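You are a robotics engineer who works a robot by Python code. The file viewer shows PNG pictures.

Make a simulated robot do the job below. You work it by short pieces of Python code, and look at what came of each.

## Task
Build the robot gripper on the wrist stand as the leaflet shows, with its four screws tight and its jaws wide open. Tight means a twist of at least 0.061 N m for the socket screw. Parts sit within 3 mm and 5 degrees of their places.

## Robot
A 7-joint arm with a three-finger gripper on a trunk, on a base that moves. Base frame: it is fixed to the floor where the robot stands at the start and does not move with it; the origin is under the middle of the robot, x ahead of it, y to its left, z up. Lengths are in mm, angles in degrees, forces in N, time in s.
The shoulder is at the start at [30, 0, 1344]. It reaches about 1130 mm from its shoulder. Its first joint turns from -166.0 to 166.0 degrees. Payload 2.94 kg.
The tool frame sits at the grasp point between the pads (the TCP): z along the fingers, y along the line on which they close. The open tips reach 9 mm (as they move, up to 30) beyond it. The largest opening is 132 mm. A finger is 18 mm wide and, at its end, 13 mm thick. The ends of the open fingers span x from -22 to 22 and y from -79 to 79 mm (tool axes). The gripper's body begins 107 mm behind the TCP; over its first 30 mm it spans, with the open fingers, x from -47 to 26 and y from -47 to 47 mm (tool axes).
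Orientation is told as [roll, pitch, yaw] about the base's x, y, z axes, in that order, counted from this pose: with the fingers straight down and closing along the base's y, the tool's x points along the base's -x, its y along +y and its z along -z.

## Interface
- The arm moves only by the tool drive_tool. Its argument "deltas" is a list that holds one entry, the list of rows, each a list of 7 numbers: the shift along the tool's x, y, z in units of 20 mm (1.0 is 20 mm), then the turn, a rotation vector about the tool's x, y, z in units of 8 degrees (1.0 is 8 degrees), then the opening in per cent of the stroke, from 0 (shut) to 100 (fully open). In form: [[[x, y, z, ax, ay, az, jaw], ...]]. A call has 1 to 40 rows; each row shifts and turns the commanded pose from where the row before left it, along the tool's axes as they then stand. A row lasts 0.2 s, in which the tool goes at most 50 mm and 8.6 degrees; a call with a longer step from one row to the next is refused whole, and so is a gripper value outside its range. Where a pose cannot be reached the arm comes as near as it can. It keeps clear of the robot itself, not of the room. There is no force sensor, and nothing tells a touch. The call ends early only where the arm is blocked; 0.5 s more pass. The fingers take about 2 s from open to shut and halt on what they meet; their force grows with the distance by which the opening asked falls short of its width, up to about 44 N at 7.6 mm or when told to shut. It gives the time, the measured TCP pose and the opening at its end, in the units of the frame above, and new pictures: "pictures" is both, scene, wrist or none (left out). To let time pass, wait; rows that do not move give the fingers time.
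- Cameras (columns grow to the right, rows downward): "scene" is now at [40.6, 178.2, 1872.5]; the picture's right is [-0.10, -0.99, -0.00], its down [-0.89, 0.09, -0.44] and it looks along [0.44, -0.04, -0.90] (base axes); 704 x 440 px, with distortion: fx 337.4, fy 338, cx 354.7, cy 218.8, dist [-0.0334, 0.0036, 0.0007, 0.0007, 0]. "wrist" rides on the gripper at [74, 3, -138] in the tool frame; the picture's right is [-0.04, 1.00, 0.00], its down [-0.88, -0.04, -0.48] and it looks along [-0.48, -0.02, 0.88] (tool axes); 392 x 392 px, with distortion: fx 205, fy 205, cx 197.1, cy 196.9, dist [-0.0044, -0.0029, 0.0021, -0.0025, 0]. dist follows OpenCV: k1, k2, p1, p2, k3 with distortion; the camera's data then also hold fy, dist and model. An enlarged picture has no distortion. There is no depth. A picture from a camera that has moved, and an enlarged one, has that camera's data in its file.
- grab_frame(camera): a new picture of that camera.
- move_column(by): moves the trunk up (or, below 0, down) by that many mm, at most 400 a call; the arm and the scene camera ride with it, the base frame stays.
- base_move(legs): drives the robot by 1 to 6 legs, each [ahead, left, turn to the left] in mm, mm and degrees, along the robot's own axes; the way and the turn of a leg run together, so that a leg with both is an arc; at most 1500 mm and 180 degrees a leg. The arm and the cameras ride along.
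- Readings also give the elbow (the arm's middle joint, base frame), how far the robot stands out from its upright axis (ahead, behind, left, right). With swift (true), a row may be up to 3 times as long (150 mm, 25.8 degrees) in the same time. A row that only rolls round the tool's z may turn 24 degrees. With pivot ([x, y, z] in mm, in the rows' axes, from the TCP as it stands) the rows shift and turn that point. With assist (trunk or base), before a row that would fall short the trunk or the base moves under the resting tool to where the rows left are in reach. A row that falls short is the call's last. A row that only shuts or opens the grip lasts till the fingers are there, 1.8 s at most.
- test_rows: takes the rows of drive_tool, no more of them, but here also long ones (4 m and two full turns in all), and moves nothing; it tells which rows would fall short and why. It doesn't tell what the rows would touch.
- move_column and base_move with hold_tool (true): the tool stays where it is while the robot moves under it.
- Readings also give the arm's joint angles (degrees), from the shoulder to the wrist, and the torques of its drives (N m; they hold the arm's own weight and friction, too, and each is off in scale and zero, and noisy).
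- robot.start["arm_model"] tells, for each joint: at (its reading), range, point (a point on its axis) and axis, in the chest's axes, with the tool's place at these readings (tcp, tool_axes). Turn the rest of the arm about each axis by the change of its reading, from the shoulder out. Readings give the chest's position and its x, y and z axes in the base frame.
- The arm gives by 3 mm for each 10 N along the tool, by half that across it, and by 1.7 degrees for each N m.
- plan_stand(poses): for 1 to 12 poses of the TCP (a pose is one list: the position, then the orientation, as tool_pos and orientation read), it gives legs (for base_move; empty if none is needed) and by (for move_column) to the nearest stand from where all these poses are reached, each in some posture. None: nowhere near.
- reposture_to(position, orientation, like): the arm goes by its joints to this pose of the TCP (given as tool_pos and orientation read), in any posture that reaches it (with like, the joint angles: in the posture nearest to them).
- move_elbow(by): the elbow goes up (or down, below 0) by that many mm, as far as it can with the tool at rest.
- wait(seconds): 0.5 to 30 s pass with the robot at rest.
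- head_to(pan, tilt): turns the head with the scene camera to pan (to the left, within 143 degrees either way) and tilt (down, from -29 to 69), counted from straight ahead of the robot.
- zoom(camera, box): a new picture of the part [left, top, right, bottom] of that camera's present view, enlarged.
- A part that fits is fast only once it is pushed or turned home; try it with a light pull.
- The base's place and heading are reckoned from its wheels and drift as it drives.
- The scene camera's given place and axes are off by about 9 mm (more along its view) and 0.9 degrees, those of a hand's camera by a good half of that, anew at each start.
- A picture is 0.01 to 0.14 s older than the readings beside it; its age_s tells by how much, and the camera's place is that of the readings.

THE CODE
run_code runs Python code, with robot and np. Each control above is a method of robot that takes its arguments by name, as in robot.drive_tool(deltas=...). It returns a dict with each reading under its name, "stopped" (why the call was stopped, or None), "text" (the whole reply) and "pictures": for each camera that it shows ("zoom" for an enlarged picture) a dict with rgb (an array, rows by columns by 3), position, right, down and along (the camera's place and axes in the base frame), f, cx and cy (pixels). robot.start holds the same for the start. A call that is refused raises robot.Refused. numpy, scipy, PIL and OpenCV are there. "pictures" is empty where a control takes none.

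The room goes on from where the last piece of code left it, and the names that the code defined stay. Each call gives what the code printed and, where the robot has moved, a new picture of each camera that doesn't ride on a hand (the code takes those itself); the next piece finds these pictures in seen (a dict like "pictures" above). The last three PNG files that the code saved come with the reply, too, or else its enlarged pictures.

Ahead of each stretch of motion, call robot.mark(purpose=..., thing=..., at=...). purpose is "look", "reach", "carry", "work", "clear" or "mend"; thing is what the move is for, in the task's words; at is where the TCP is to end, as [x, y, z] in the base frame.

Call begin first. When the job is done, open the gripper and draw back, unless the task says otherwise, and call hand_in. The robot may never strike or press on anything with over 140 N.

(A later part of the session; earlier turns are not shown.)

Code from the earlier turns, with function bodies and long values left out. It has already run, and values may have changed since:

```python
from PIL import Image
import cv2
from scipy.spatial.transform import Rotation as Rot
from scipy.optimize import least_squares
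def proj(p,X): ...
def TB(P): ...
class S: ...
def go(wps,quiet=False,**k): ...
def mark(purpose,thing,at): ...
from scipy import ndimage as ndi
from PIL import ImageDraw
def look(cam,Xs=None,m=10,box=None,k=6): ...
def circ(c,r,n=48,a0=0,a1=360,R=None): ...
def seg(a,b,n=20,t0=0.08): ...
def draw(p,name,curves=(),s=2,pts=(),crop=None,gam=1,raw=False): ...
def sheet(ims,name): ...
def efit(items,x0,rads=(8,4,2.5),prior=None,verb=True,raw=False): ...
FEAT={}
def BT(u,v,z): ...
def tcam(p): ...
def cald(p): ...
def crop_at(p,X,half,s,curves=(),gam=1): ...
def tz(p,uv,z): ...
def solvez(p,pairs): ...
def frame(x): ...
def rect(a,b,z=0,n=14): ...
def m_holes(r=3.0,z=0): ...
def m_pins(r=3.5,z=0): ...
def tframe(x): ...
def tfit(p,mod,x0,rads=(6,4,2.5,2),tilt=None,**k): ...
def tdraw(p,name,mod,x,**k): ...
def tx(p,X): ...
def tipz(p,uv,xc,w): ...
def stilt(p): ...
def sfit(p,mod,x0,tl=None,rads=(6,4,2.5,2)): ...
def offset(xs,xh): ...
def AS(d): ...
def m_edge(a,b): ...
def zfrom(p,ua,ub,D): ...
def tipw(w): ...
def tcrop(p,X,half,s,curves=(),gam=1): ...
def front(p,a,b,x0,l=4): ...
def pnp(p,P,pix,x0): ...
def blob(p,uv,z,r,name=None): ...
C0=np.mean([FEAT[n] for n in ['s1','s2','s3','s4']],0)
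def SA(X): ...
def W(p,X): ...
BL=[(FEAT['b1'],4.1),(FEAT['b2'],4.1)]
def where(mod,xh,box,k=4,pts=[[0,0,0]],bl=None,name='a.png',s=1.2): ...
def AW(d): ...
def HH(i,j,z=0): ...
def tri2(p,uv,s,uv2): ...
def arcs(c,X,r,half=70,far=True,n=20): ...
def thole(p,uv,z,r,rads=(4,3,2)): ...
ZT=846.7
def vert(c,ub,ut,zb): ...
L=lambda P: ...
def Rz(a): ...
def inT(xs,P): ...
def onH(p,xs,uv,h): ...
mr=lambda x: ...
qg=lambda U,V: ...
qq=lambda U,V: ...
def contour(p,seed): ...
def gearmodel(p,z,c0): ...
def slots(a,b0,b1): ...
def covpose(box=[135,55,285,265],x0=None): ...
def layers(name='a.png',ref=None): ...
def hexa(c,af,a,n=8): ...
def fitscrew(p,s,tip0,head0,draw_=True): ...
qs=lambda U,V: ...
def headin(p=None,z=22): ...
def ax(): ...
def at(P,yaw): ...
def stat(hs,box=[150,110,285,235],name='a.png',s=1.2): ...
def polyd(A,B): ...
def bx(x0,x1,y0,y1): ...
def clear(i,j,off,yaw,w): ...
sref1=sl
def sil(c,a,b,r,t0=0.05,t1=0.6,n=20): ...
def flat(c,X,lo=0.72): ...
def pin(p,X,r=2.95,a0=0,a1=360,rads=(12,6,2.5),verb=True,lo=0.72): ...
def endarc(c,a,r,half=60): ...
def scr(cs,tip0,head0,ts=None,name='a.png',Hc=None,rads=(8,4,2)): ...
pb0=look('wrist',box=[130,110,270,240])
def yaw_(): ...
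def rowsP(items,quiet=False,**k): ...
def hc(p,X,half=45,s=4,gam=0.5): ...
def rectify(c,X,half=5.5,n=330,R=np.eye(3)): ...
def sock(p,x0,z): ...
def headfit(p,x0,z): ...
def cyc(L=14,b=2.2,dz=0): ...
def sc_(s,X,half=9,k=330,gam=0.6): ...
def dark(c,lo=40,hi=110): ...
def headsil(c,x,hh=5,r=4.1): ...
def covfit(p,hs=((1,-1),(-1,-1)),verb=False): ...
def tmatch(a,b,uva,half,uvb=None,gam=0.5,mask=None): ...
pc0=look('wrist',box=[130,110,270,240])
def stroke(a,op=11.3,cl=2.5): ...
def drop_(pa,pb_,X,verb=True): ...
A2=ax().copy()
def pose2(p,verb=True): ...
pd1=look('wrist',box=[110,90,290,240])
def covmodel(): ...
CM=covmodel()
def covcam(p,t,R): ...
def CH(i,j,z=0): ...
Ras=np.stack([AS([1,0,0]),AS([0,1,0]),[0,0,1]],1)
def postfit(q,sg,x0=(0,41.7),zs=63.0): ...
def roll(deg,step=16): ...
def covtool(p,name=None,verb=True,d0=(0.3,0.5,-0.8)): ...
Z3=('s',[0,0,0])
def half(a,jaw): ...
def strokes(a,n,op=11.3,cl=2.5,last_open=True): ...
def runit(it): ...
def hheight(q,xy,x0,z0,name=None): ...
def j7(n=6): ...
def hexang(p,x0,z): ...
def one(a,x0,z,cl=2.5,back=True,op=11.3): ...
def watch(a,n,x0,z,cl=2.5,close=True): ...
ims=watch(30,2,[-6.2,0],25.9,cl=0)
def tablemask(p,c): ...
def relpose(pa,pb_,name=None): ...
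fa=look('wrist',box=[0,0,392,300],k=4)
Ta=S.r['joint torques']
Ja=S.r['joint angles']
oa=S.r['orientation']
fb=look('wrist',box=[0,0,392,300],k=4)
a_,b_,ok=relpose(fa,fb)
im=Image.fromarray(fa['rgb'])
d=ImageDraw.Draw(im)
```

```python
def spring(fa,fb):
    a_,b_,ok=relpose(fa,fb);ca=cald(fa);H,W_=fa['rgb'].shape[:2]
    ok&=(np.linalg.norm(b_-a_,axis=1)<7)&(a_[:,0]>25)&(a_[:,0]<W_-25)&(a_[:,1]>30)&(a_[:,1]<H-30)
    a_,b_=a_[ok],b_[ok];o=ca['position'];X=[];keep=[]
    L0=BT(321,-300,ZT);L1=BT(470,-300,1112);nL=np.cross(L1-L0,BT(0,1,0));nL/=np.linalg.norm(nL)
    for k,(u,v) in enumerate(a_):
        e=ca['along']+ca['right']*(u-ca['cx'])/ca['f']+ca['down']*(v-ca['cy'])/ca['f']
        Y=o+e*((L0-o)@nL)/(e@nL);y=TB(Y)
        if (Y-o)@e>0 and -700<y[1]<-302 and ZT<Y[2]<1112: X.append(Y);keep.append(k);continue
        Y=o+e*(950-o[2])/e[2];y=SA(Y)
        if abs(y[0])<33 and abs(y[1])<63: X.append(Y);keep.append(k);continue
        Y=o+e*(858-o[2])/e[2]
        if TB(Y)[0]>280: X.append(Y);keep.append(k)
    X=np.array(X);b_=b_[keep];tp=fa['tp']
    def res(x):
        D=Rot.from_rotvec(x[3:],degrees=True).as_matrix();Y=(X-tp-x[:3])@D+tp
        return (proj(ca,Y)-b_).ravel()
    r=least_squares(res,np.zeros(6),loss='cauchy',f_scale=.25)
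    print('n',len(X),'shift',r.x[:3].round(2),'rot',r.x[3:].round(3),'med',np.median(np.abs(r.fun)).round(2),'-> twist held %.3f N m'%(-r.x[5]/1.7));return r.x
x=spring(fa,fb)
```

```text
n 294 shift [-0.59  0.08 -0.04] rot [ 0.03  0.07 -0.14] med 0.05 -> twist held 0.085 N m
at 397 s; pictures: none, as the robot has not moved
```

```python
A4=ax().copy();OFF=np.array([6.4,0,0]);A2[2]=977.6
tgt=at(A2,-6);p0=S.p.copy()
mark('reach','screw',tgt)
go([(p0+[0,0,30],None,None,14),(tgt+[0,0,30],-6,None,30),(tgt+[0,0,7],None,None,10),(tgt,None,None,4)],blend=7)
q=look('wrist',box=[110,90,290,240]);t,R=covtool(q,'a.png');x,I=sock(q,[6.4,0],23.5);print(x,R.T@(np.array([x[0],x[1],23.5])-t))
```

```text
t 399.5 pos [ 469.5 -126.1  978.3] d [0.72 0.26 0.7 ] ori [-0.2, 0.1, -6.0] cmd [ 0.  0. -6.] w 11.7 stop None 
  J [15.9, 17.1, 45.3, 99.4, -0.9, 17.9, -9.0] T [-0.9, -22.81, -19.12, -6.18, 0.01, -0.17, 0.0]
cover z at screw 31.25 TCP in cover [31.01 29.87 31.24] rot [-1.09 -0.03 -0.93] n 147
[ 6.19 -0.57] [24.75 30.31  7.76]
at 400 s; pictures: scene, a.png
```

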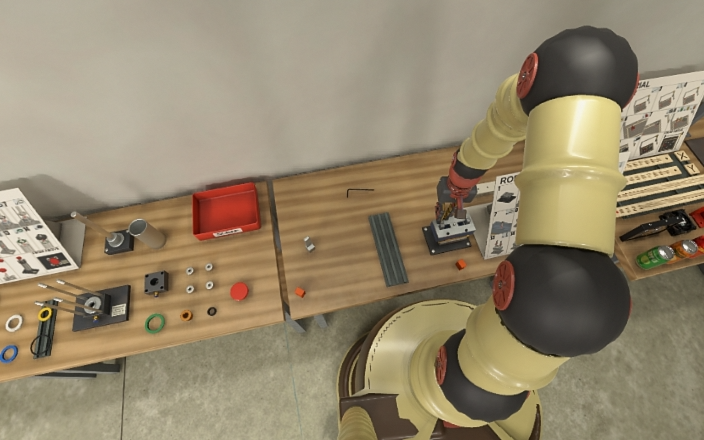

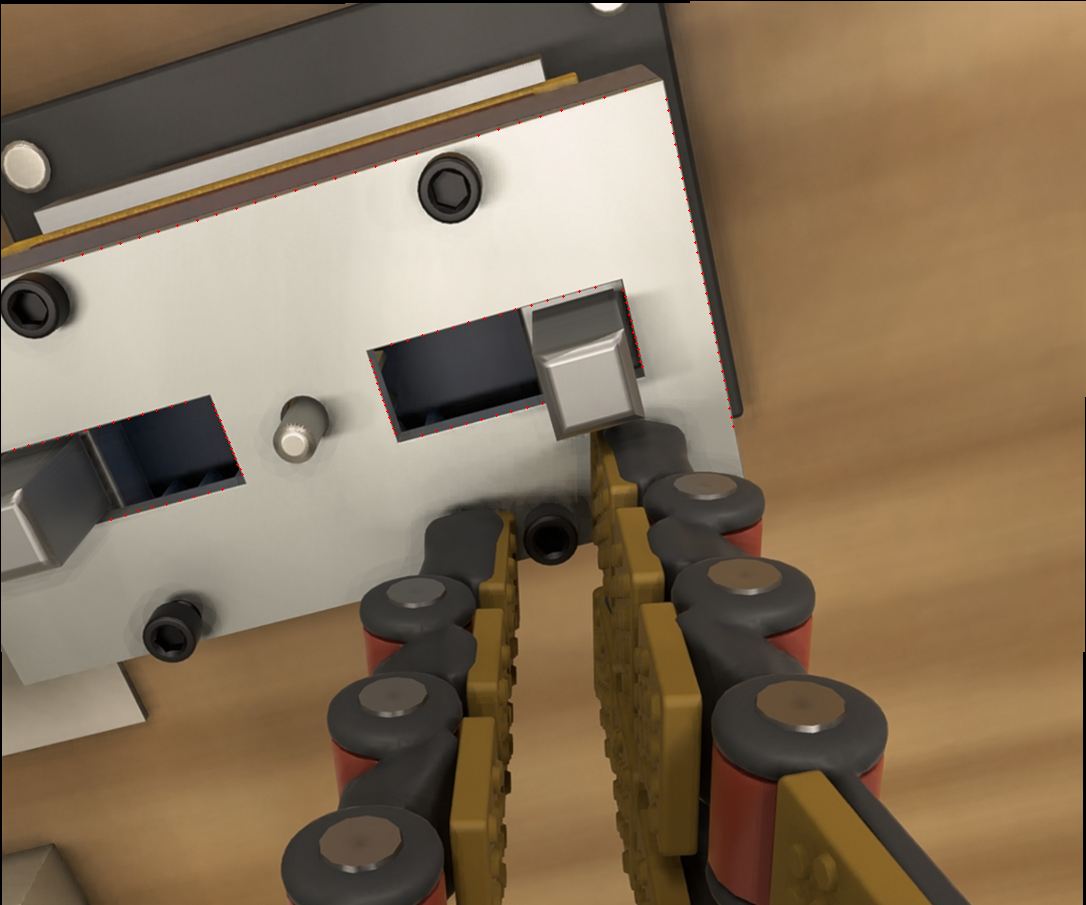

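```python
s=look('scene',[AW([-45,75,-45]),AW([-45,-75,-45]),AW([35,70,70]),AW([35,-70,70])],m=5)
c=cald(s);c0_=cald(sref1)
def cr(c,k=3):
    uv=proj(c,np.array([AW([-32,65,0]),AW([-32,-65,0]),AW([-10,65,55]),AW([-10,-65,55])]));l,t_=uv.min(0)-10;r_,b=uv.max(0)+10
    return draw(c,None,s=k,crop=[int(l),int(t_),int(r_),int(b)],raw=True)
A_=cr(c0_);B_=cr(c);o=Image.new('RGB',(A_.width,A_.height*2));o.paste(A_,(0,0));o.paste(B_,(0,A_.height));o.save('a.png')
```

```text
at 400 s; pictures: a.png
```

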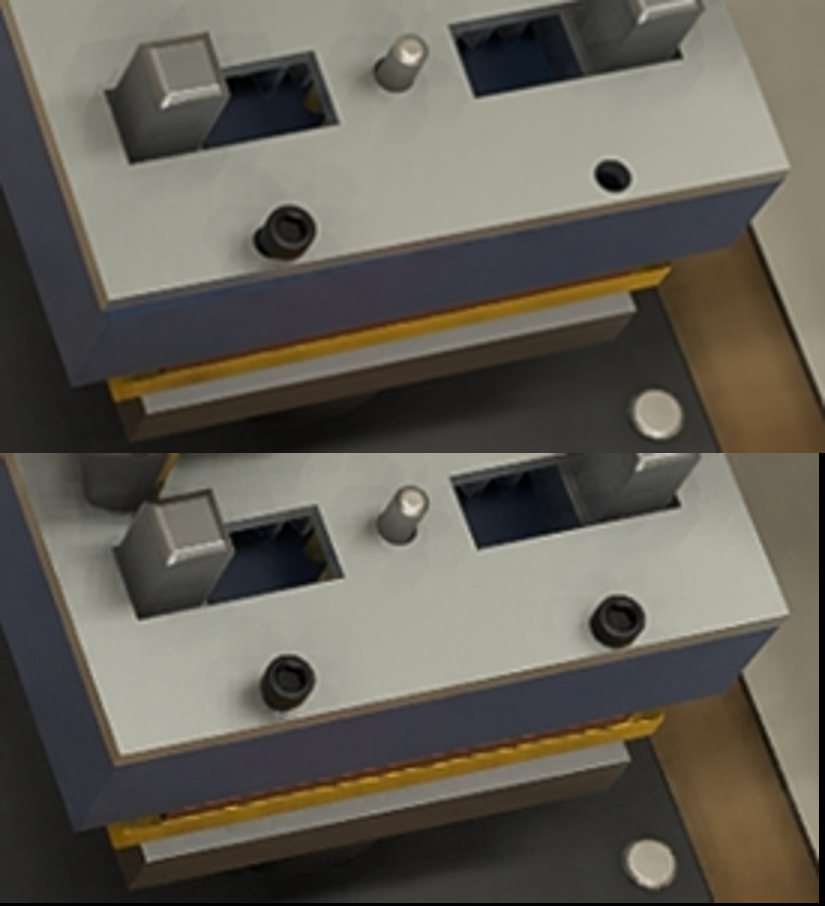

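```python
r=layers('a.png')
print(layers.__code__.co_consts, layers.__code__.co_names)
```

```text
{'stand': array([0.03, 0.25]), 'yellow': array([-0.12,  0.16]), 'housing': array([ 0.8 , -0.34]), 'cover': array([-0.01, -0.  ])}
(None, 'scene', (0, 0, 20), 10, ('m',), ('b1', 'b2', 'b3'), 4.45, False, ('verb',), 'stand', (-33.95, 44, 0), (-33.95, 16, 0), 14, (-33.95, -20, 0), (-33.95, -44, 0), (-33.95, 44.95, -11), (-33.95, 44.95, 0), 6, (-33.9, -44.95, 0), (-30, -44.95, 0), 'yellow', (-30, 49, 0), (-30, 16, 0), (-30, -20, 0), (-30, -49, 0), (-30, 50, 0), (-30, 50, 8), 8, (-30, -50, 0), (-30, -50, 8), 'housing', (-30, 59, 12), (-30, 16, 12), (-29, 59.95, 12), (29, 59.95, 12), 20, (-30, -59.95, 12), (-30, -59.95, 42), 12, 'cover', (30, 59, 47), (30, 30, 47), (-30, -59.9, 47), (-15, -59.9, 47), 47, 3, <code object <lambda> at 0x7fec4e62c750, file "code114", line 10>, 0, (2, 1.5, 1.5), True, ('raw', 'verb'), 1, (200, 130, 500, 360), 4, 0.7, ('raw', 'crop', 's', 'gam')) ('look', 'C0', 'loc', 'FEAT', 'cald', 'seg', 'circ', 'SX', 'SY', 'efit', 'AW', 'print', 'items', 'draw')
at 400 s; pictures: a.png
```

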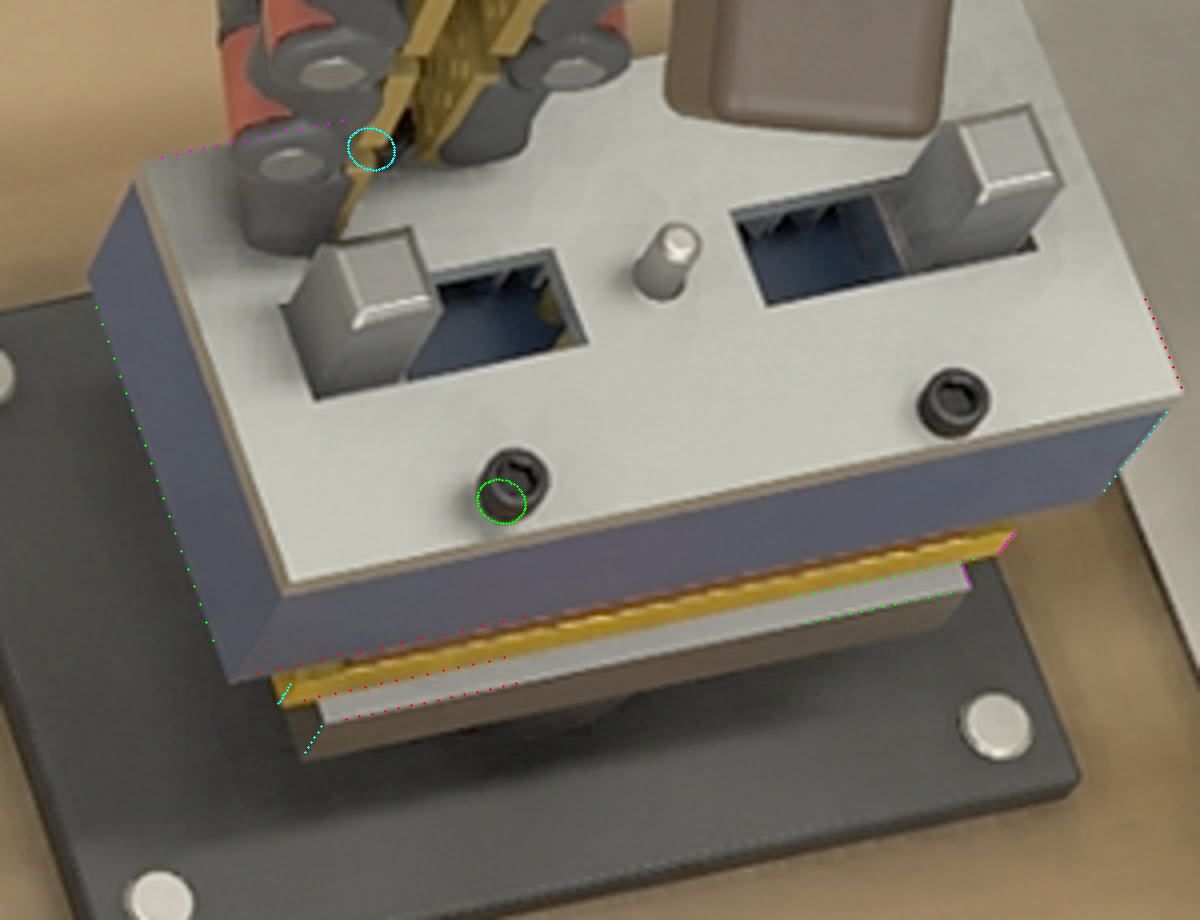

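```python
print({k:np.round(SA(v),1) for k,v in FEAT.items() if k.startswith('b')}, [np.round(SA(b[0]),2) for b in BL])
qw=look('wrist',box=[60,20,330,260],k=4)
draw(qw,'a.png',s=1,curves=[circ(FEAT[k],4.45,20) for k in FEAT if k.startswith('b')])
```

```text
{'b3': array([-40.1, -59.8, -42.4]), 'b2': array([-40. ,  60. , -42.4]), 'b1': array([ 40. ,  60.1, -42.4])} [array([ 40.02,  60.1 , -42.39]), array([-39.98,  60.04, -42.39])]
at 400 s; pictures: a.png
```

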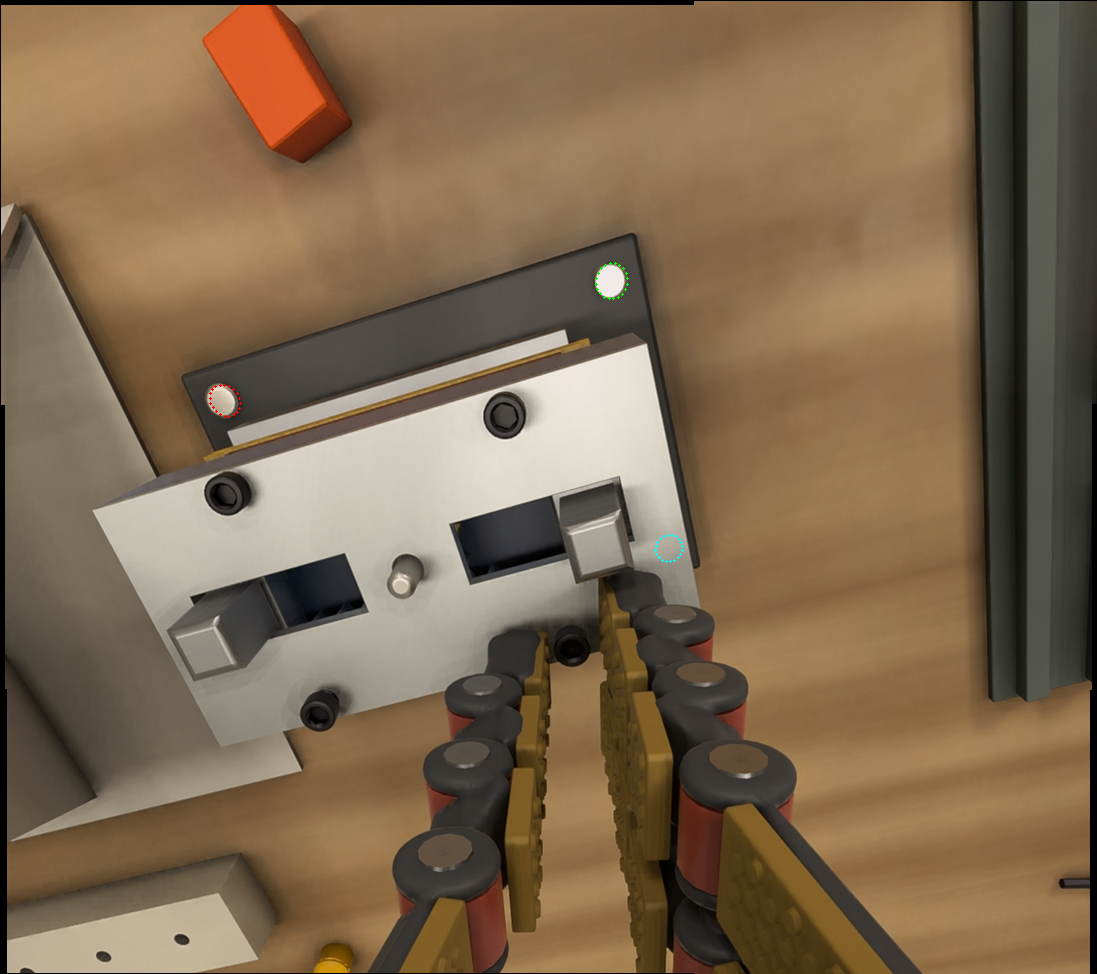

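```python
def moved(c,x,ctr):
    c=dict(c);D=Rot.from_rotvec(x[3:6],degrees=True).as_matrix();c['position']=ctr+D@(c['position']-ctr)+x[:3]
    for k in ('right','down','along'): c[k]=D@c[k]
    return c
def fixpose(p,curves,ctr,sig_t=3,sig_r=0.25,rads=(6,3,2)):
    c=cald(p)
    def inv(x):
        D=Rot.from_rotvec(x[3:6],degrees=True).as_matrix();return [(C-ctr-x[:3])@D+ctr for C in curves]
    x=efit([(c,inv)],np.zeros(6),rads,prior=lambda x:np.r_[x[:3]/sig_t,x[3:]/sig_r]*0.3,raw=True)
    return moved(c,x,ctr)
def AWs(C): return np.array([AW(y) for y in C])
stc=[AWs(seg([-33.95,44,0],[-33.95,-44,0],30)),AWs(seg([-33.9,44.95,0],[-30.5,44.95,0],6)),AWs(seg([-33.9,-44.95,0],[-28,-44.95,0],8))]
cwq=fixpose(qw,[circ(FEAT[k],4.45,30) for k in ('b2','b3')]+stc,qw['tp'])
s=look('scene',[AW([-45,75,-45]),AW([-45,-75,-45]),AW([45,75,-45]),AW([35,70,70]),AW([35,-70,70])],m=8)
def covfit6(cs_,x0=(0.5,0.3,47,0,0,0),name=None):
    def fr(x): return AW(x[:3]),Ras@Rot.from_rotvec(x[3:],degrees=True).as_matrix()
    x=np.array(x0,float)
    for rad,ins in [(6,1.6),(3,1.0),(1.5,0.8)]:
        items=[]
        for c in cs_:
            g=ndi.gaussian_filter(c['rgb'].astype(float),(.7,.7,0));gr=g.mean(2);sat=g.max(2)-g.min(2);m=(gr>105)&(sat<0.16*gr);lv=np.percentile(gr[m],25)
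            f=np.clip(gr-2.0*np.clip(sat-0.12*gr,0,None),0.72*lv,0.98*lv);t,R=fr(x);Cs=[]
            sm=lambda uv:ndi.map_coordinates(f,[uv[:,1],uv[:,0]],order=1,mode='constant',cval=0)
            for C,n in CM:
                gi=sm(proj(c,(C+n*ins)@R.T+t));go_=sm(proj(c,(C-n*ins)@R.T+t));ok=(gi>0.88*lv)&(go_<gi-0.1*lv)&(go_>0)&(sm(proj(c,(C+n*(ins+1.5))@R.T+t))>0.88*lv)
                if ok.sum()>=4: Cs.append(C[ok])
            items.append((c,(lambda Cs:lambda x:[C@fr(x)[1].T+fr(x)[0] for C in Cs])(Cs)))
        x=efit(items,x,(rad,),raw=True,verb=rad<2)
    if name: sheet([draw(c,None,[np.vstack(f(x))],s=1,raw=True) for c,f in items],name)
    return x
stS=[AWs(seg([-33.95,44,0],[-33.95,-44,0],30))]
csq=fixpose(s,[circ(FEAT[k],4.45,30) for k in ('b1','b2','b3')],C0,sig_r=0.02,rads=(3,2,1.5))
print('both',covfit6([cwq,csq],name='a.png'));print('wrist',covfit6([cwq]))
cs0=fixpose(sref1,[circ(FEAT[k],4.45,30) for k in ('b1','b2','b3')],C0,sig_r=0.02,rads=(3,2,1.5))
print('scene now',covfit6([csq]));print('scene before',covfit6([cs0]))
```

```text
fit [-0.84  0.68  0.78  0.29 -0.62  0.12] n 94 med px 0.08
fit [-0.12 -0.03  0.42  0.   -0.   -0.01] n 96 med px 0.27
fit [-0.24 -0.29 47.77 -0.06 -1.1   0.18] n 325 med px 0.31
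both [-0.24 -0.29 47.77 -0.06 -1.1   0.18]
fit [-0.31 -0.37 48.13  0.5  -0.88  0.24] n 168 med px 0.10
wrist [-0.31 -0.37 48.13  0.5  -0.88  0.24]
fit [ 0.17 -0.14 -0.29  0.   -0.   -0.01] n 96 med px 0.21
fit [ 0.44 -0.52 46.29  0.21 -0.56  0.25] n 176 med px 0.05
scene now [ 0.44 -0.52 46.29  0.21 -0.56  0.25]
fit [ 0.77  0.44 46.44  0.11 -0.31 -0.85] n 196 med px 0.06
scene before [ 0.77  0.44 46.44  0.11 -0.31 -0.85]
at 400 s; pictures: a.png
```

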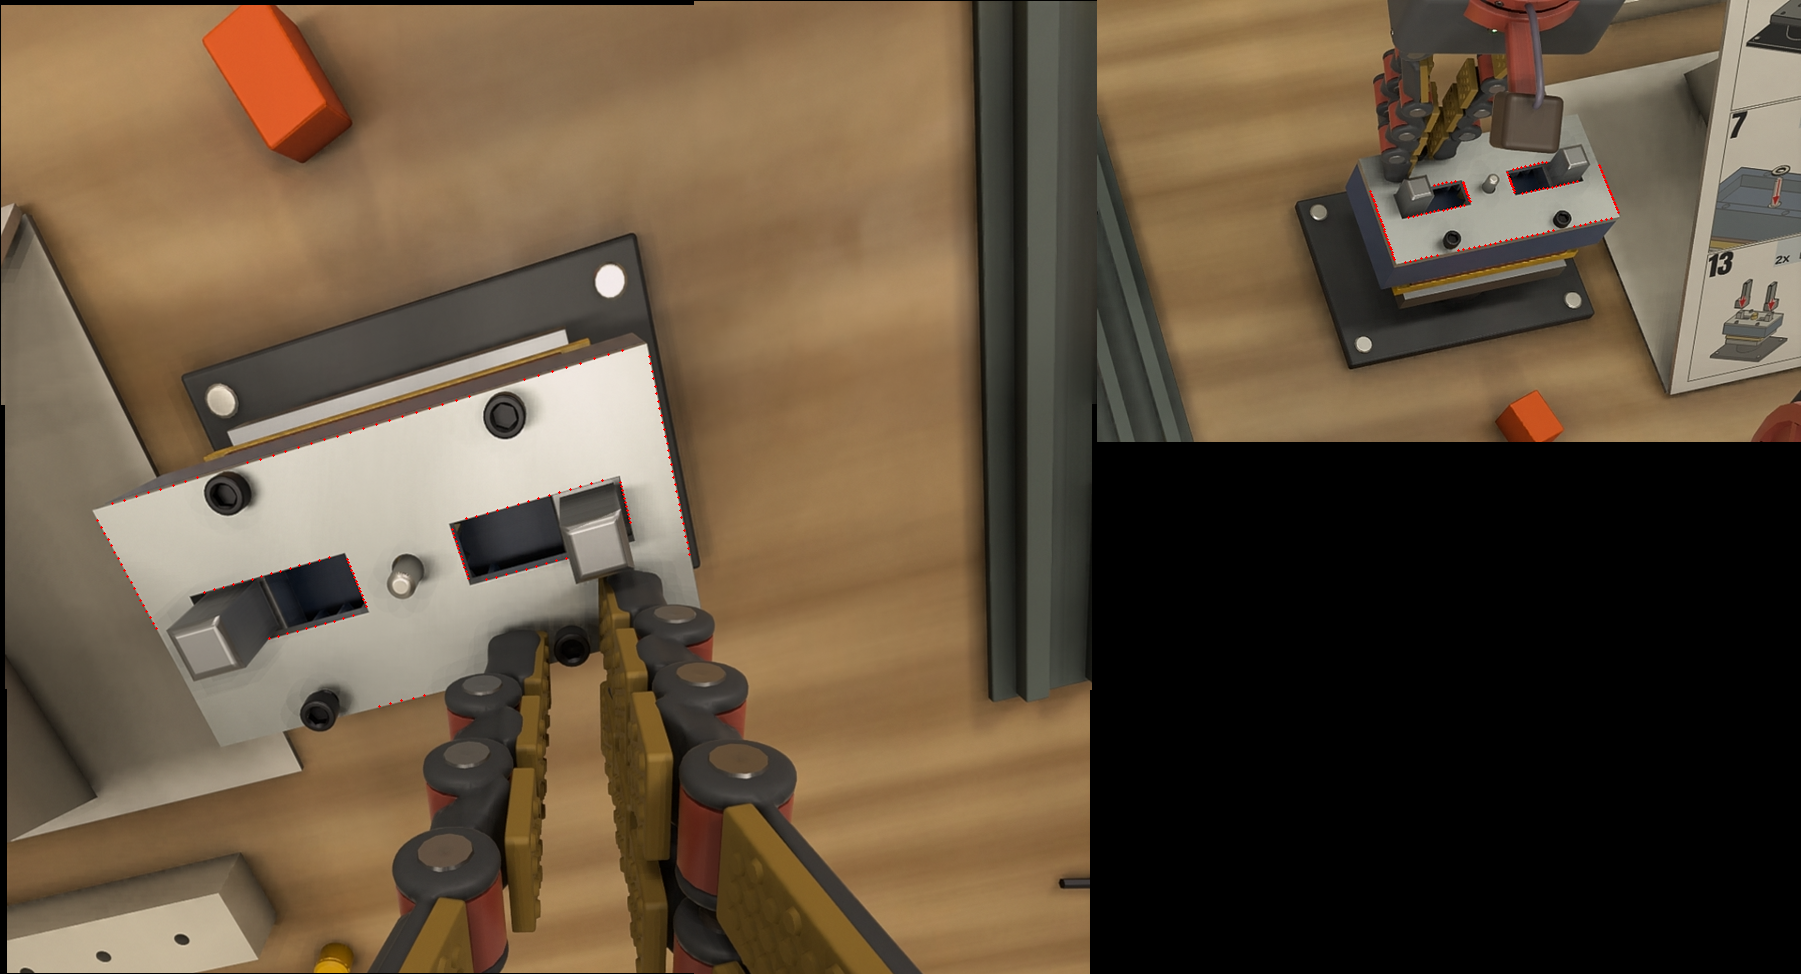

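```python
mark('work','screw',at(ax(),5))
rowsP([('s',[-0.15,-0.45,0.4])]+roll(-10)+[('r',-0.5,2.5),Z3,Z3],quiet=True)
runit(strokes(90,13))
bx_=[168,150,233,215]
q=look('wrist',box=[110,90,290,240]);Y,I=hheight(q,[24.75,30.31],[6.4,0],25.5,'a.png');I.save('b.png');print(hexang(q,[6.4,0],25.5))
```

```text
t 443.9 pos [ 470.  -123.3  977.2] d [1.1  2.35 0.  ] ori [0.0, 0.1, 4.7] cmd [0.  0.  4.5] w 10.8 stop None 
  J [15.9, 16.7, 46.2, 98.7, 0.0, 18.2, -20.5] T [-1.15, -21.9, -18.4, -5.39, -0.05, 0.08, 0.08]
cover z at screw 30.63 TCP in cover [31.38 31.54 30.62] rot [-1.52 -0.02 -0.69] n 133
head in tool [ 6.55 -0.79 24.71] in cover [24.76 30.39  5.94]
29
at 444 s; pictures: scene, a.png, b.png
```

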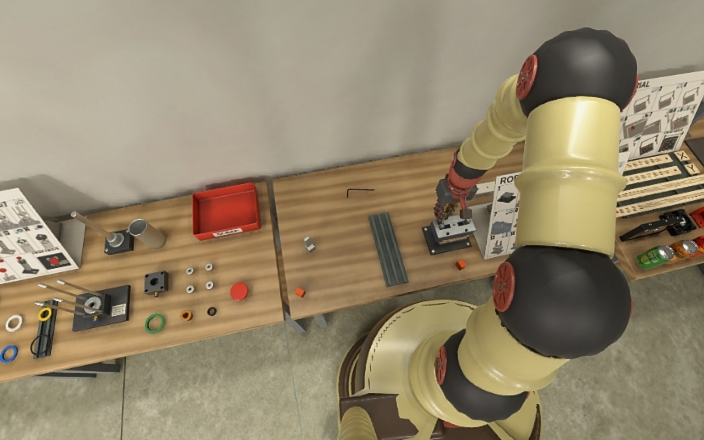

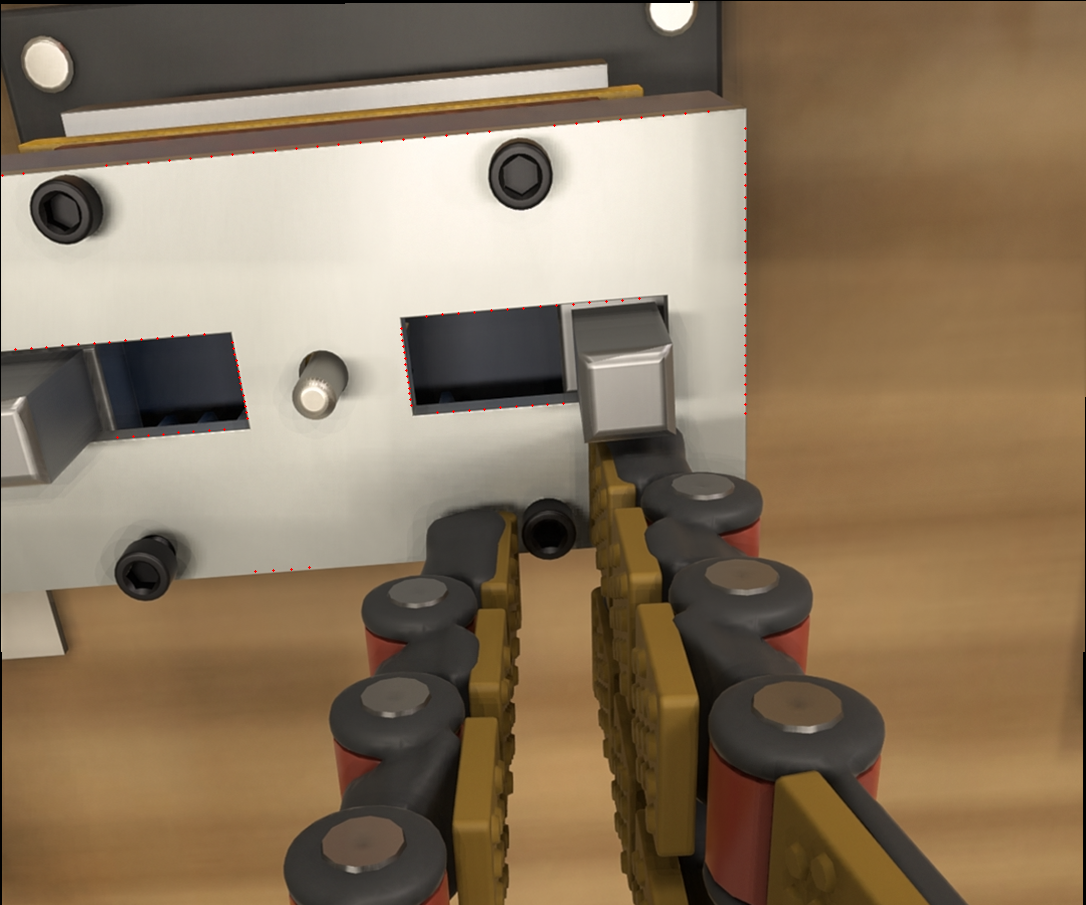

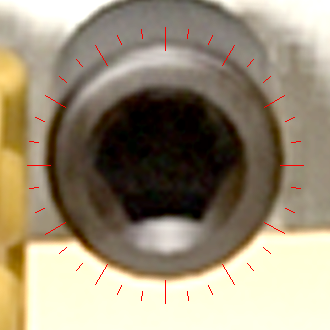

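```python
for nm,z in (('pb0',pb0),('pc0',pc0),('pd1',pd1),('now',q)):
    print(nm,end=' ');covtool(z)
s=look('scene',[AW([-45,75,-45]),AW([-45,-75,-45]),AW([45,75,-45]),AW([35,70,70]),AW([35,-70,70])],m=8)
csq2=fixpose(s,[circ(FEAT[k],4.45,30) for k in ('b1','b2','b3')],C0,sig_r=0.02,rads=(3,2,1.5))
print('scene now',covfit6([csq2]))
def frontview(c):
    Rf=np.stack([AS([0,-1,0]),[0,0,1],AS([-1,0,0])],1)
    g=np.linspace(-68,68,1360);h=np.linspace(55,-15,700);xx_,zz_=np.meshgrid(g,h);P=AW([-30,0,0])+np.stack([xx_,zz_,0*xx_],-1).reshape(-1,3)@Rf.T
    uv=proj(c,P).reshape(700,1360,2).astype(np.float32);I=Image.fromarray(cv2.remap(c['rgb'],uv[...,0],uv[...,1],cv2.INTER_CUBIC));d=ImageDraw.Draw(I)
    for z in (0,8,12,42,47):
        for x in range(0,1360,40): d.line([x,(55-z)*10,x+6,(55-z)*10],fill='red')
    for v in (-60,60,-50,50): d.line([680+v*10,0,680+v*10,30],fill='red');d.line([680+v*10,430,680+v*10,460],fill='red')
    return I.resize((1020,400))
o=Image.new('RGB',(1020,1200))
for k,c in enumerate((cs0,csq,csq2)): o.paste(frontview(c),(0,400*k))
o.save('a.png')
```

```text
pb0 cover z at screw 30.37 TCP in cover [31.35 31.05 30.36] rot [-0.52 -0.08  0.16] n 110
pc0 cover z at screw 31.22 TCP in cover [30.33 30.81 31.22] rot [-1.34  0.08  0.04] n 113
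pd1 cover z at screw 30.23 TCP in cover [ 31.97 -32.03  30.22] rot [ 1.23 -0.03  0.36] n 140
now cover z at screw 30.63 TCP in cover [31.38 31.54 30.62] rot [-1.52 -0.02 -0.69] n 133
fit [ 0.11 -0.3  -0.81  0.   -0.   -0.01] n 96 med px 0.26
fit [ 0.19 -0.56 45.67  0.18 -0.34  0.14] n 169 med px 0.06
scene now [ 0.19 -0.56 45.67  0.18 -0.34  0.14]
at 444 s; pictures: a.png
```

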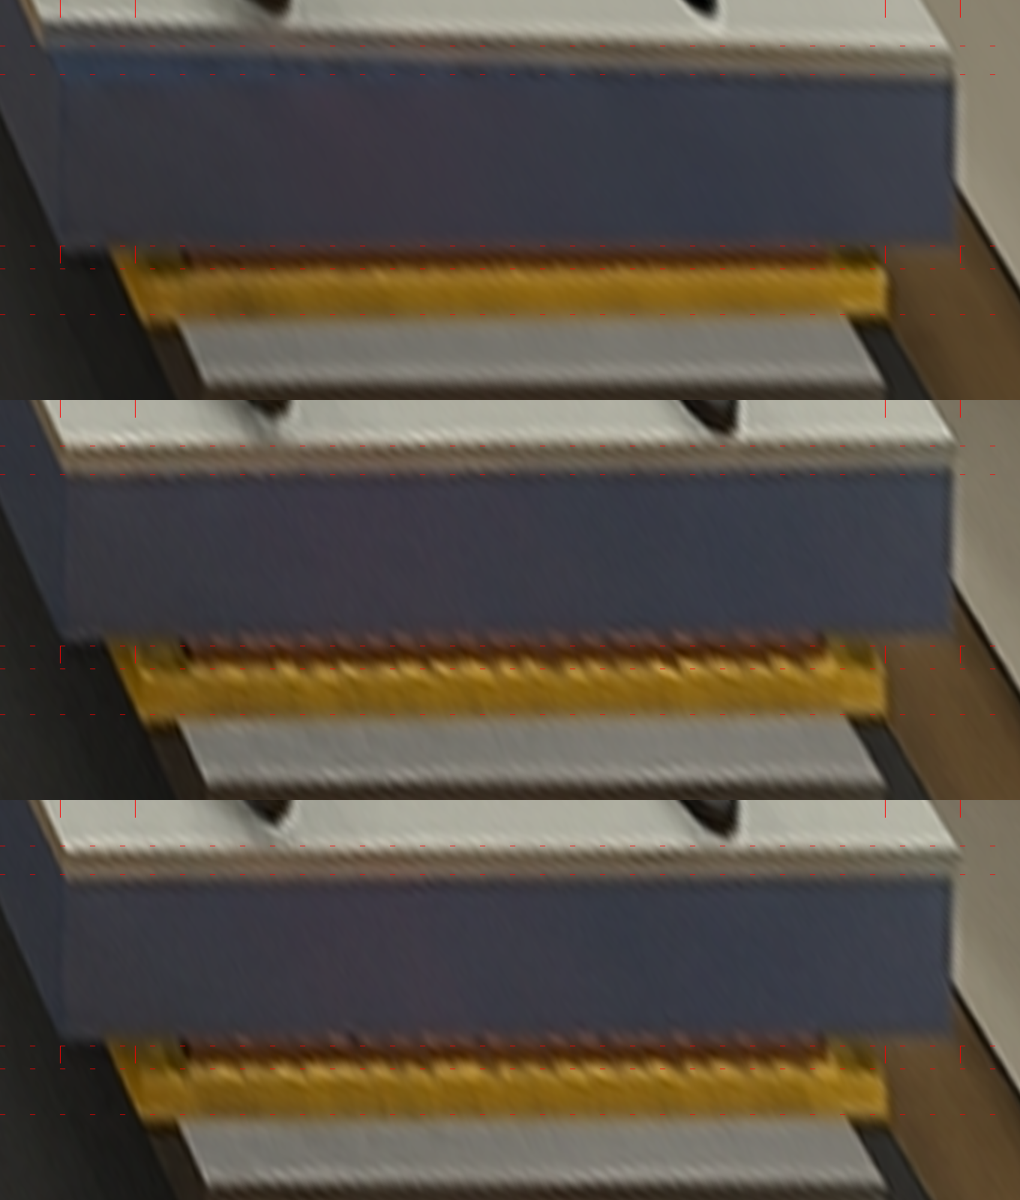

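```python
rowsP([('s',[0,-0.4,0],2.5),Z3,Z3],quiet=True)
ims=watch(90,2,[6.5,0],25.5,close=False)
sheet(ims,'a.png')
```

```text
start hex 50 w 7.8 J7 0.01
hex 44 w 7.8 yaw -40.8 -40.5 T [0.84, -23.57, -20.69, -7.54, 0.14, -0.32, -0.3]
hex 59 w 7.0 yaw -85.6 -85.5 T [0.7, -21.85, -19.22, -6.29, -0.23, -0.15, 0.02]
at 448 s; pictures: scene, a.png
```

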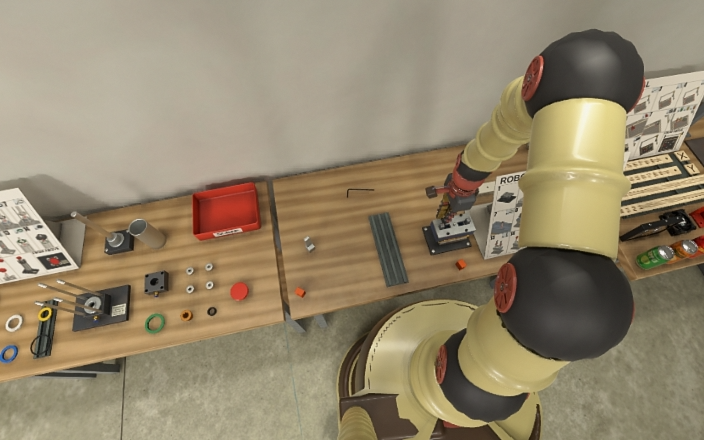

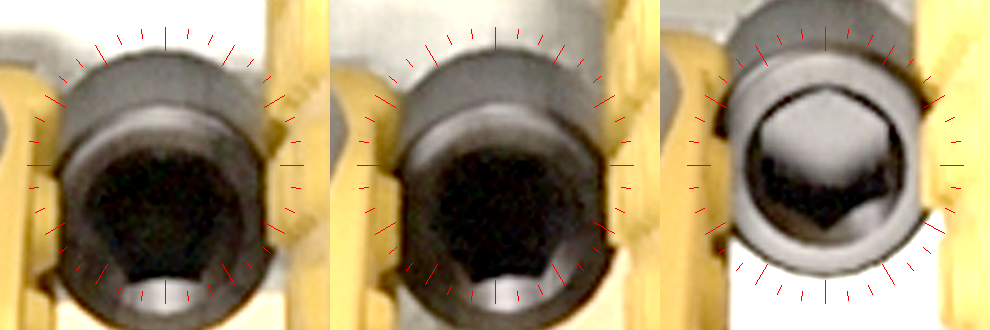

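```python
def headfit(p,x0,z):
    c=dict(tcam(p));c.pop('_g',None);c['rgb']=(255*(p['rgb']/255.)**0.5).astype(np.uint8)
    cd=dict(c);cd['rgb']=np.repeat(np.clip(p['rgb'].astype(float).mean(2),70,115)[...,None],3,2).astype(np.uint8)
    x=efit([(cd,lambda x:[circ([x[0],x[1],z+0.45],4.05,40,135,225)])],[x0[0],x0[1]],(10,4,2),verb=False,raw=True,prior=lambda x:np.array([(x[1]-x0[1])*0.5]))
    return x,c
rowsP([('j',11.3)]+roll(-60),quiet=True)
ims=watch(48,4,[6.3,0],25.7,cl=0)
sheet(ims,'a.png')
```

```text
start hex 55 w 6.5 J7 0.02
hex 45 w 7.1 yaw -37.5 -37.5 T [0.9, -22.74, -19.84, -6.47, -0.11, -0.03, 0.05]
slip
at 451 s; pictures: scene, a.png
```

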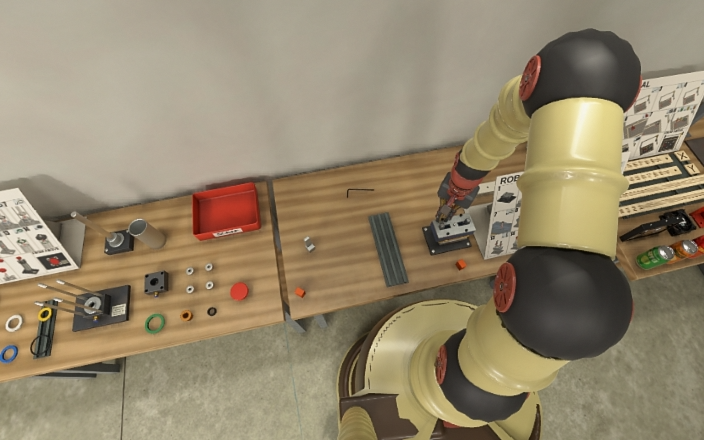

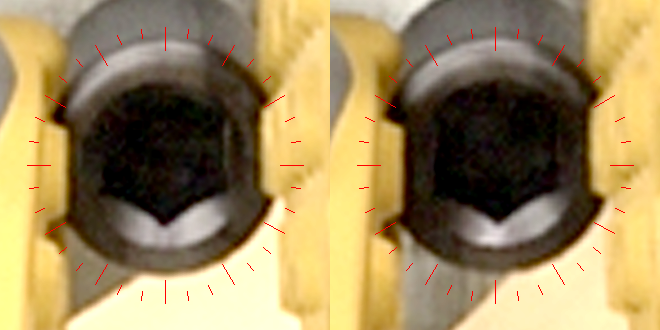

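```python
def hexang(p,x0,z):
    x,c=headfit(p,x0,z);a=np.radians(np.arange(120,241,3.));g=ndi.gaussian_filter(c['rgb'].astype(float).mean(2),.7);best=(-1e9,0)
    phs=np.arange(0,60,1.);rr=2.05/np.cos(np.radians((np.degrees(a)[None]-phs[:,None])%60-30))
    for dx in np.arange(-.5,.51,.1):
        for dy in (-.2,-.1,0,.1,.2):
            def sm(r):
                P=np.stack([x[0]+dx+r*np.cos(a),x[1]+dy+r*np.sin(a),0*r+z+0.35],-1).reshape(-1,3);uv=proj(c,P);return ndi.map_coordinates(g,[uv[:,1],uv[:,0]],order=1).reshape(r.shape)
            sc=(sm(rr+.1)-sm(rr-.1)).mean(1);k=sc.argmax()
            if sc[k]>best[0]: best=(sc[k],k)
    return int(best[1])
ims=watch(36,3,[6.3,0],25.7,close=False)
sheet(ims,'a.png')
```

```text
start hex 58 w 7.1 J7 0.05
hex 58 w 7.1 yaw -49.5 -49.5 T [-0.01, -22.34, -18.53, -5.4, -0.12, 0.15, 0.04]
hex 57 w 7.1 yaw -61.3 -61.5 T [0.51, -23.37, -19.62, -5.65, -0.25, 0.01, -0.01]
hex 57 w 7.1 yaw -73.4 -73.5 T [0.28, -21.82, -19.0, -5.59, -0.14, -0.01, 0.05]
at 453 s; pictures: scene, a.png
```

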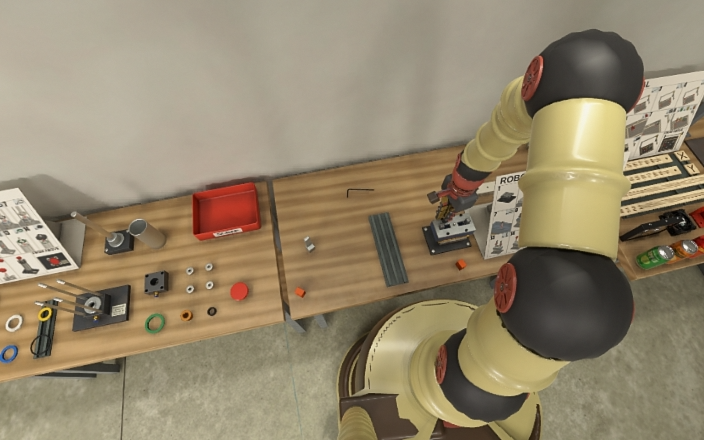

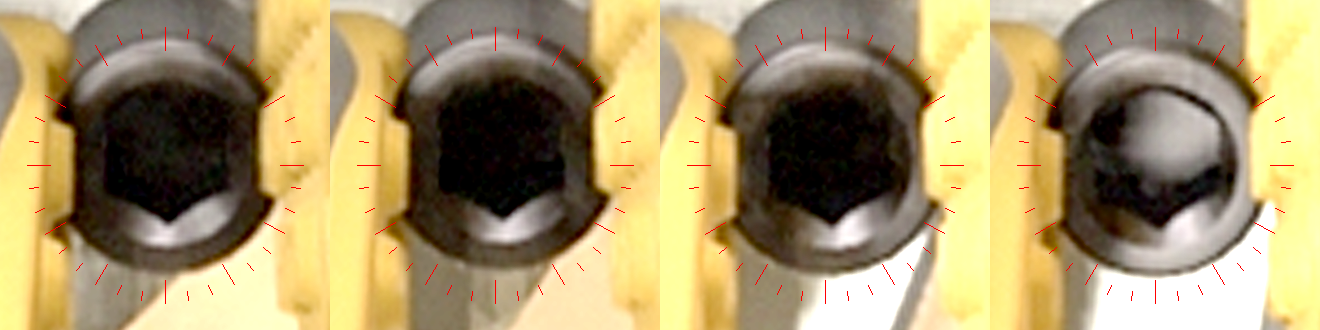

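```python
rowsP(roll(12),quiet=True);q=look('wrist',box=bx_);print('hex',hexang(q,[6.3,0],25.7),S.w)
def letgo(op=11.3):
    fa=look('wrist',box=[0,0,392,300],k=4);Ta=S.r['joint torques']
    rowsP([('j',op)],quiet=True)
    fb=look('wrist',box=[0,0,392,300],k=4);print(Ta,S.r['joint torques'])
    x=spring(fa,fb);F=-(S.R.T@x[:3])/0.15;print('side force on hand (tool) %s -> about screw axis %.3f'%(F[:2].round(1),-x[5]/1.7+F[1]*OFF[0]/1000));return x
x=letgo()
rowsP(roll(-63),quiet=True)
ims=watch(60,4,[6.3,0],25.7,cl=0)
sheet(ims,'a.png')
```

```text
hex 55 7.1
[0.4, -21.75, -18.98, -5.88, -0.08, 0.11, 0.02] [-0.72, -22.49, -18.43, -5.71, -0.11, -0.21, 0.07]
n 105 shift [ 0.03 -1.04 -0.1 ] rot [ 0.03  0.12 -0.19] med 0.26 -> twist held 0.111 N m
side force on hand (tool) [6.9 0.4] -> about screw axis 0.113
start hex 59 w 6.9 J7 0.07
hex 58 w 7.0 yaw -37.2 -37.5 T [-0.59, -22.27, -19.2, -6.57, -0.16, -0.29, 0.28]
hex 26 w 7.0 yaw -52.2 -52.5 T [0.71, -22.31, -18.19, -5.29, -0.18, 0.0, 0.08]
slip
at 459 s; pictures: scene, a.png
```

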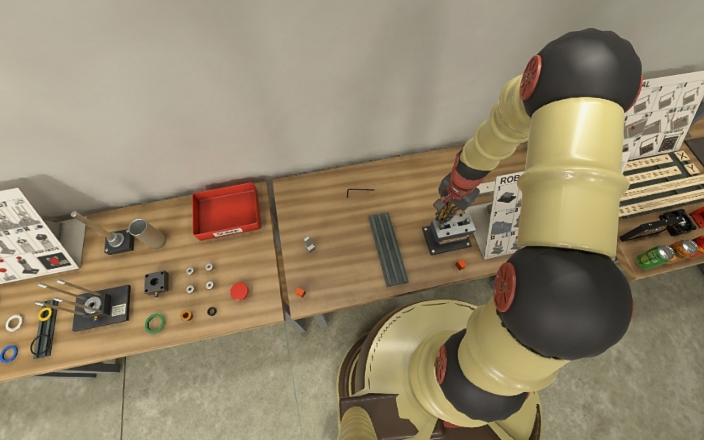

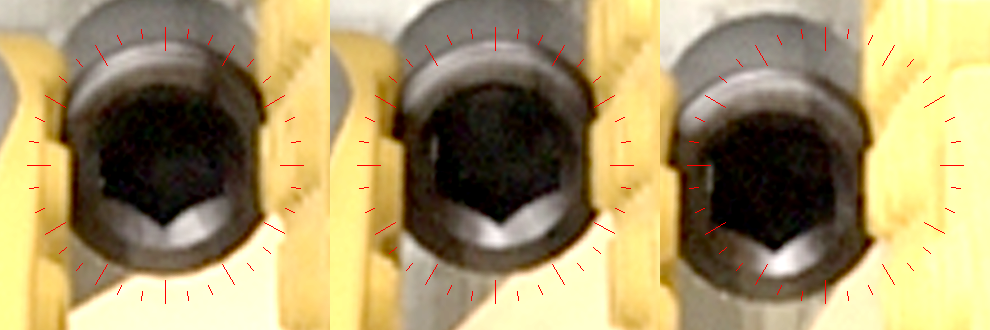

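```python
def headfit(p,x0,z):
    c=dict(tcam(p));c.pop('_g',None);c['rgb']=(255*(p['rgb']/255.)**0.5).astype(np.uint8)
    g=ndi.gaussian_filter(np.clip(p['rgb'].astype(float).mean(2),30,110),.7);a=np.radians(np.arange(135,226,4.));best=(-1e9,)
    dx,dy=np.meshgrid(np.arange(-2.5,2.51,.05),np.arange(-1.3,1.31,.05));dx=dx.ravel()[:,None];dy=dy.ravel()[:,None]
    def sm(r):
        P=np.stack([x0[0]+dx+r*np.cos(a),x0[1]+dy+r*np.sin(a),0*dx+0*a+z+.45],-1);uv=proj(c,P.reshape(-1,3));return ndi.map_coordinates(g,[uv[:,1],uv[:,0]],order=1).reshape(P.shape[:2])
    sc=(sm(4.22)-sm(3.9)).mean(1)+0.3*(sm(4.6)-sm(3.5)).mean(1);k=sc.argmax()
    return np.array([x0[0]+dx[k,0],x0[1]+dy[k,0]]),c
ims=watch(33,3,[6.3,0],25.7,close=False)
sheet(ims,'a.png')
```

```text
start hex 59 w 7.0 J7 0.08
hex 57 w 7.0 yaw -63.2 -63.5 T [0.96, -22.07, -17.82, -4.9, -0.12, 0.12, 0.12]
hex 56 w 7.0 yaw -74.1 -74.5 T [0.46, -22.19, -18.12, -5.12, -0.21, 0.06, 0.02]
hex 55 w 7.0 yaw -85.3 -85.5 T [0.44, -21.38, -18.55, -5.67, -0.04, 0.19, 0.14]
at 460 s; pictures: scene, a.png
```

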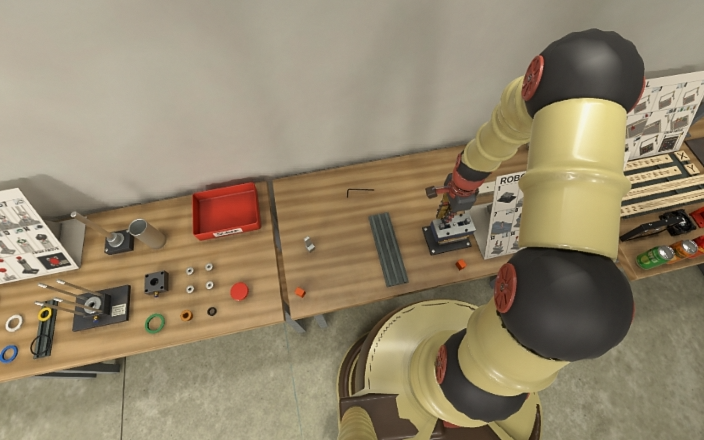

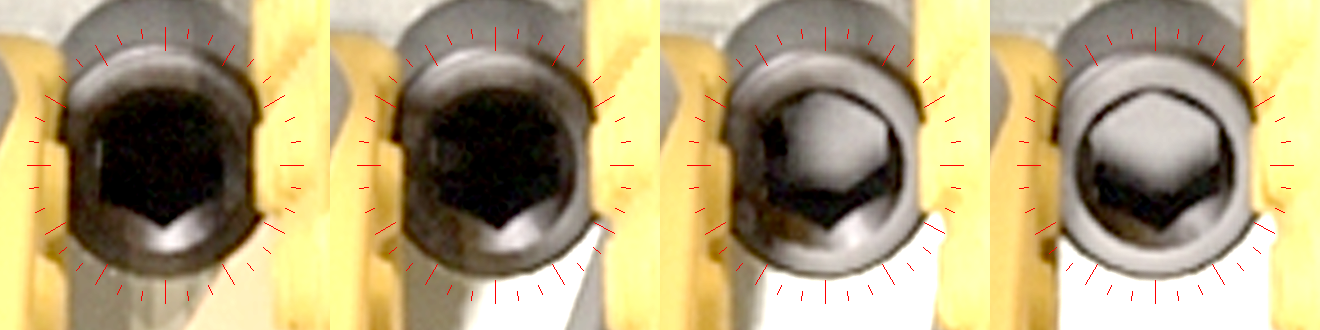

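```python
rowsP([('j',11.3)]+roll(-65),quiet=True)
ims=watch(65,3,[6.3,0],25.7,cl=0)
sheet(ims,'a.png')
```

```text
start hex 1 w 6.9 J7 0.07
hex 55 w 6.9 yaw -42.1 -42.2 T [0.1, -23.65, -18.96, -5.52, -0.01, 0.1, 0.06]
hex 47 w 7.5 yaw -63.6 -63.8 T [0.4, -23.6, -19.57, -5.94, 0.0, -0.02, 0.24]
slip
at 465 s; pictures: scene, a.png
```

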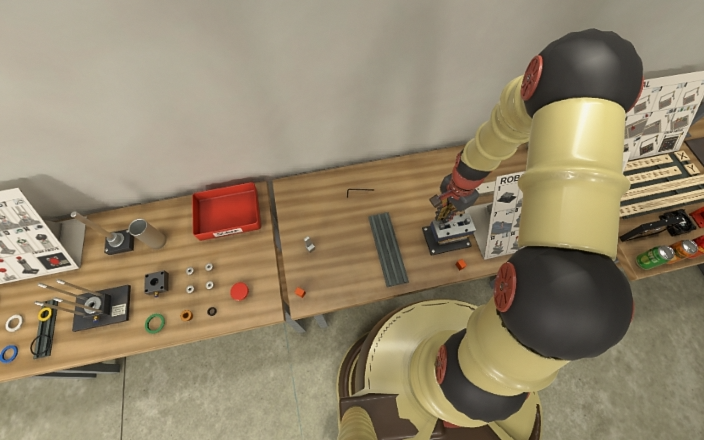

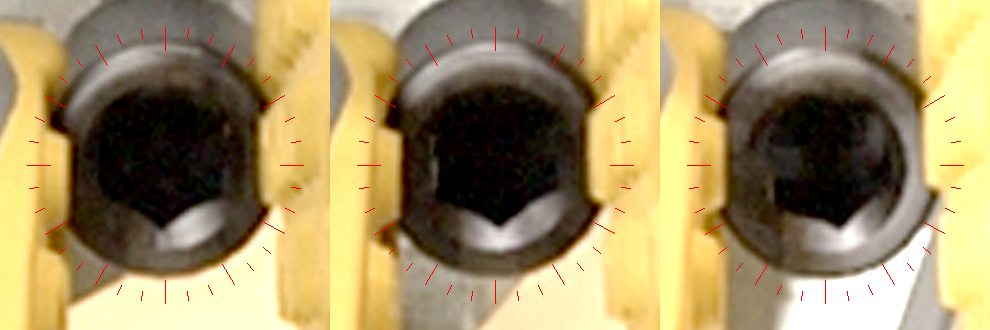

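```python
ims=[]
for k in range(2):
    rowsP([('r',3),('r',3)],quiet=True);q=look('wrist',box=bx_);ims.append(sock(q,[6.3,0],25.7)[1])
    print('hex',hexang(q,[6.3,0],25.7),'w',S.w,'yaw',S.r['orientation'][2],round(yaw_(),1),'T',S.r['joint torques'])
sheet(ims,'a.png')
```

```text
hex 40 w 7.5 yaw -69.7 -69.8 T [1.57, -23.37, -20.49, -6.99, -0.14, -0.46, 0.09]
hex 35 w 7.7 yaw -75.8 -75.8 T [1.51, -22.27, -19.83, -7.2, -0.45, -0.46, 0.08]
at 467 s; pictures: scene, a.png
```

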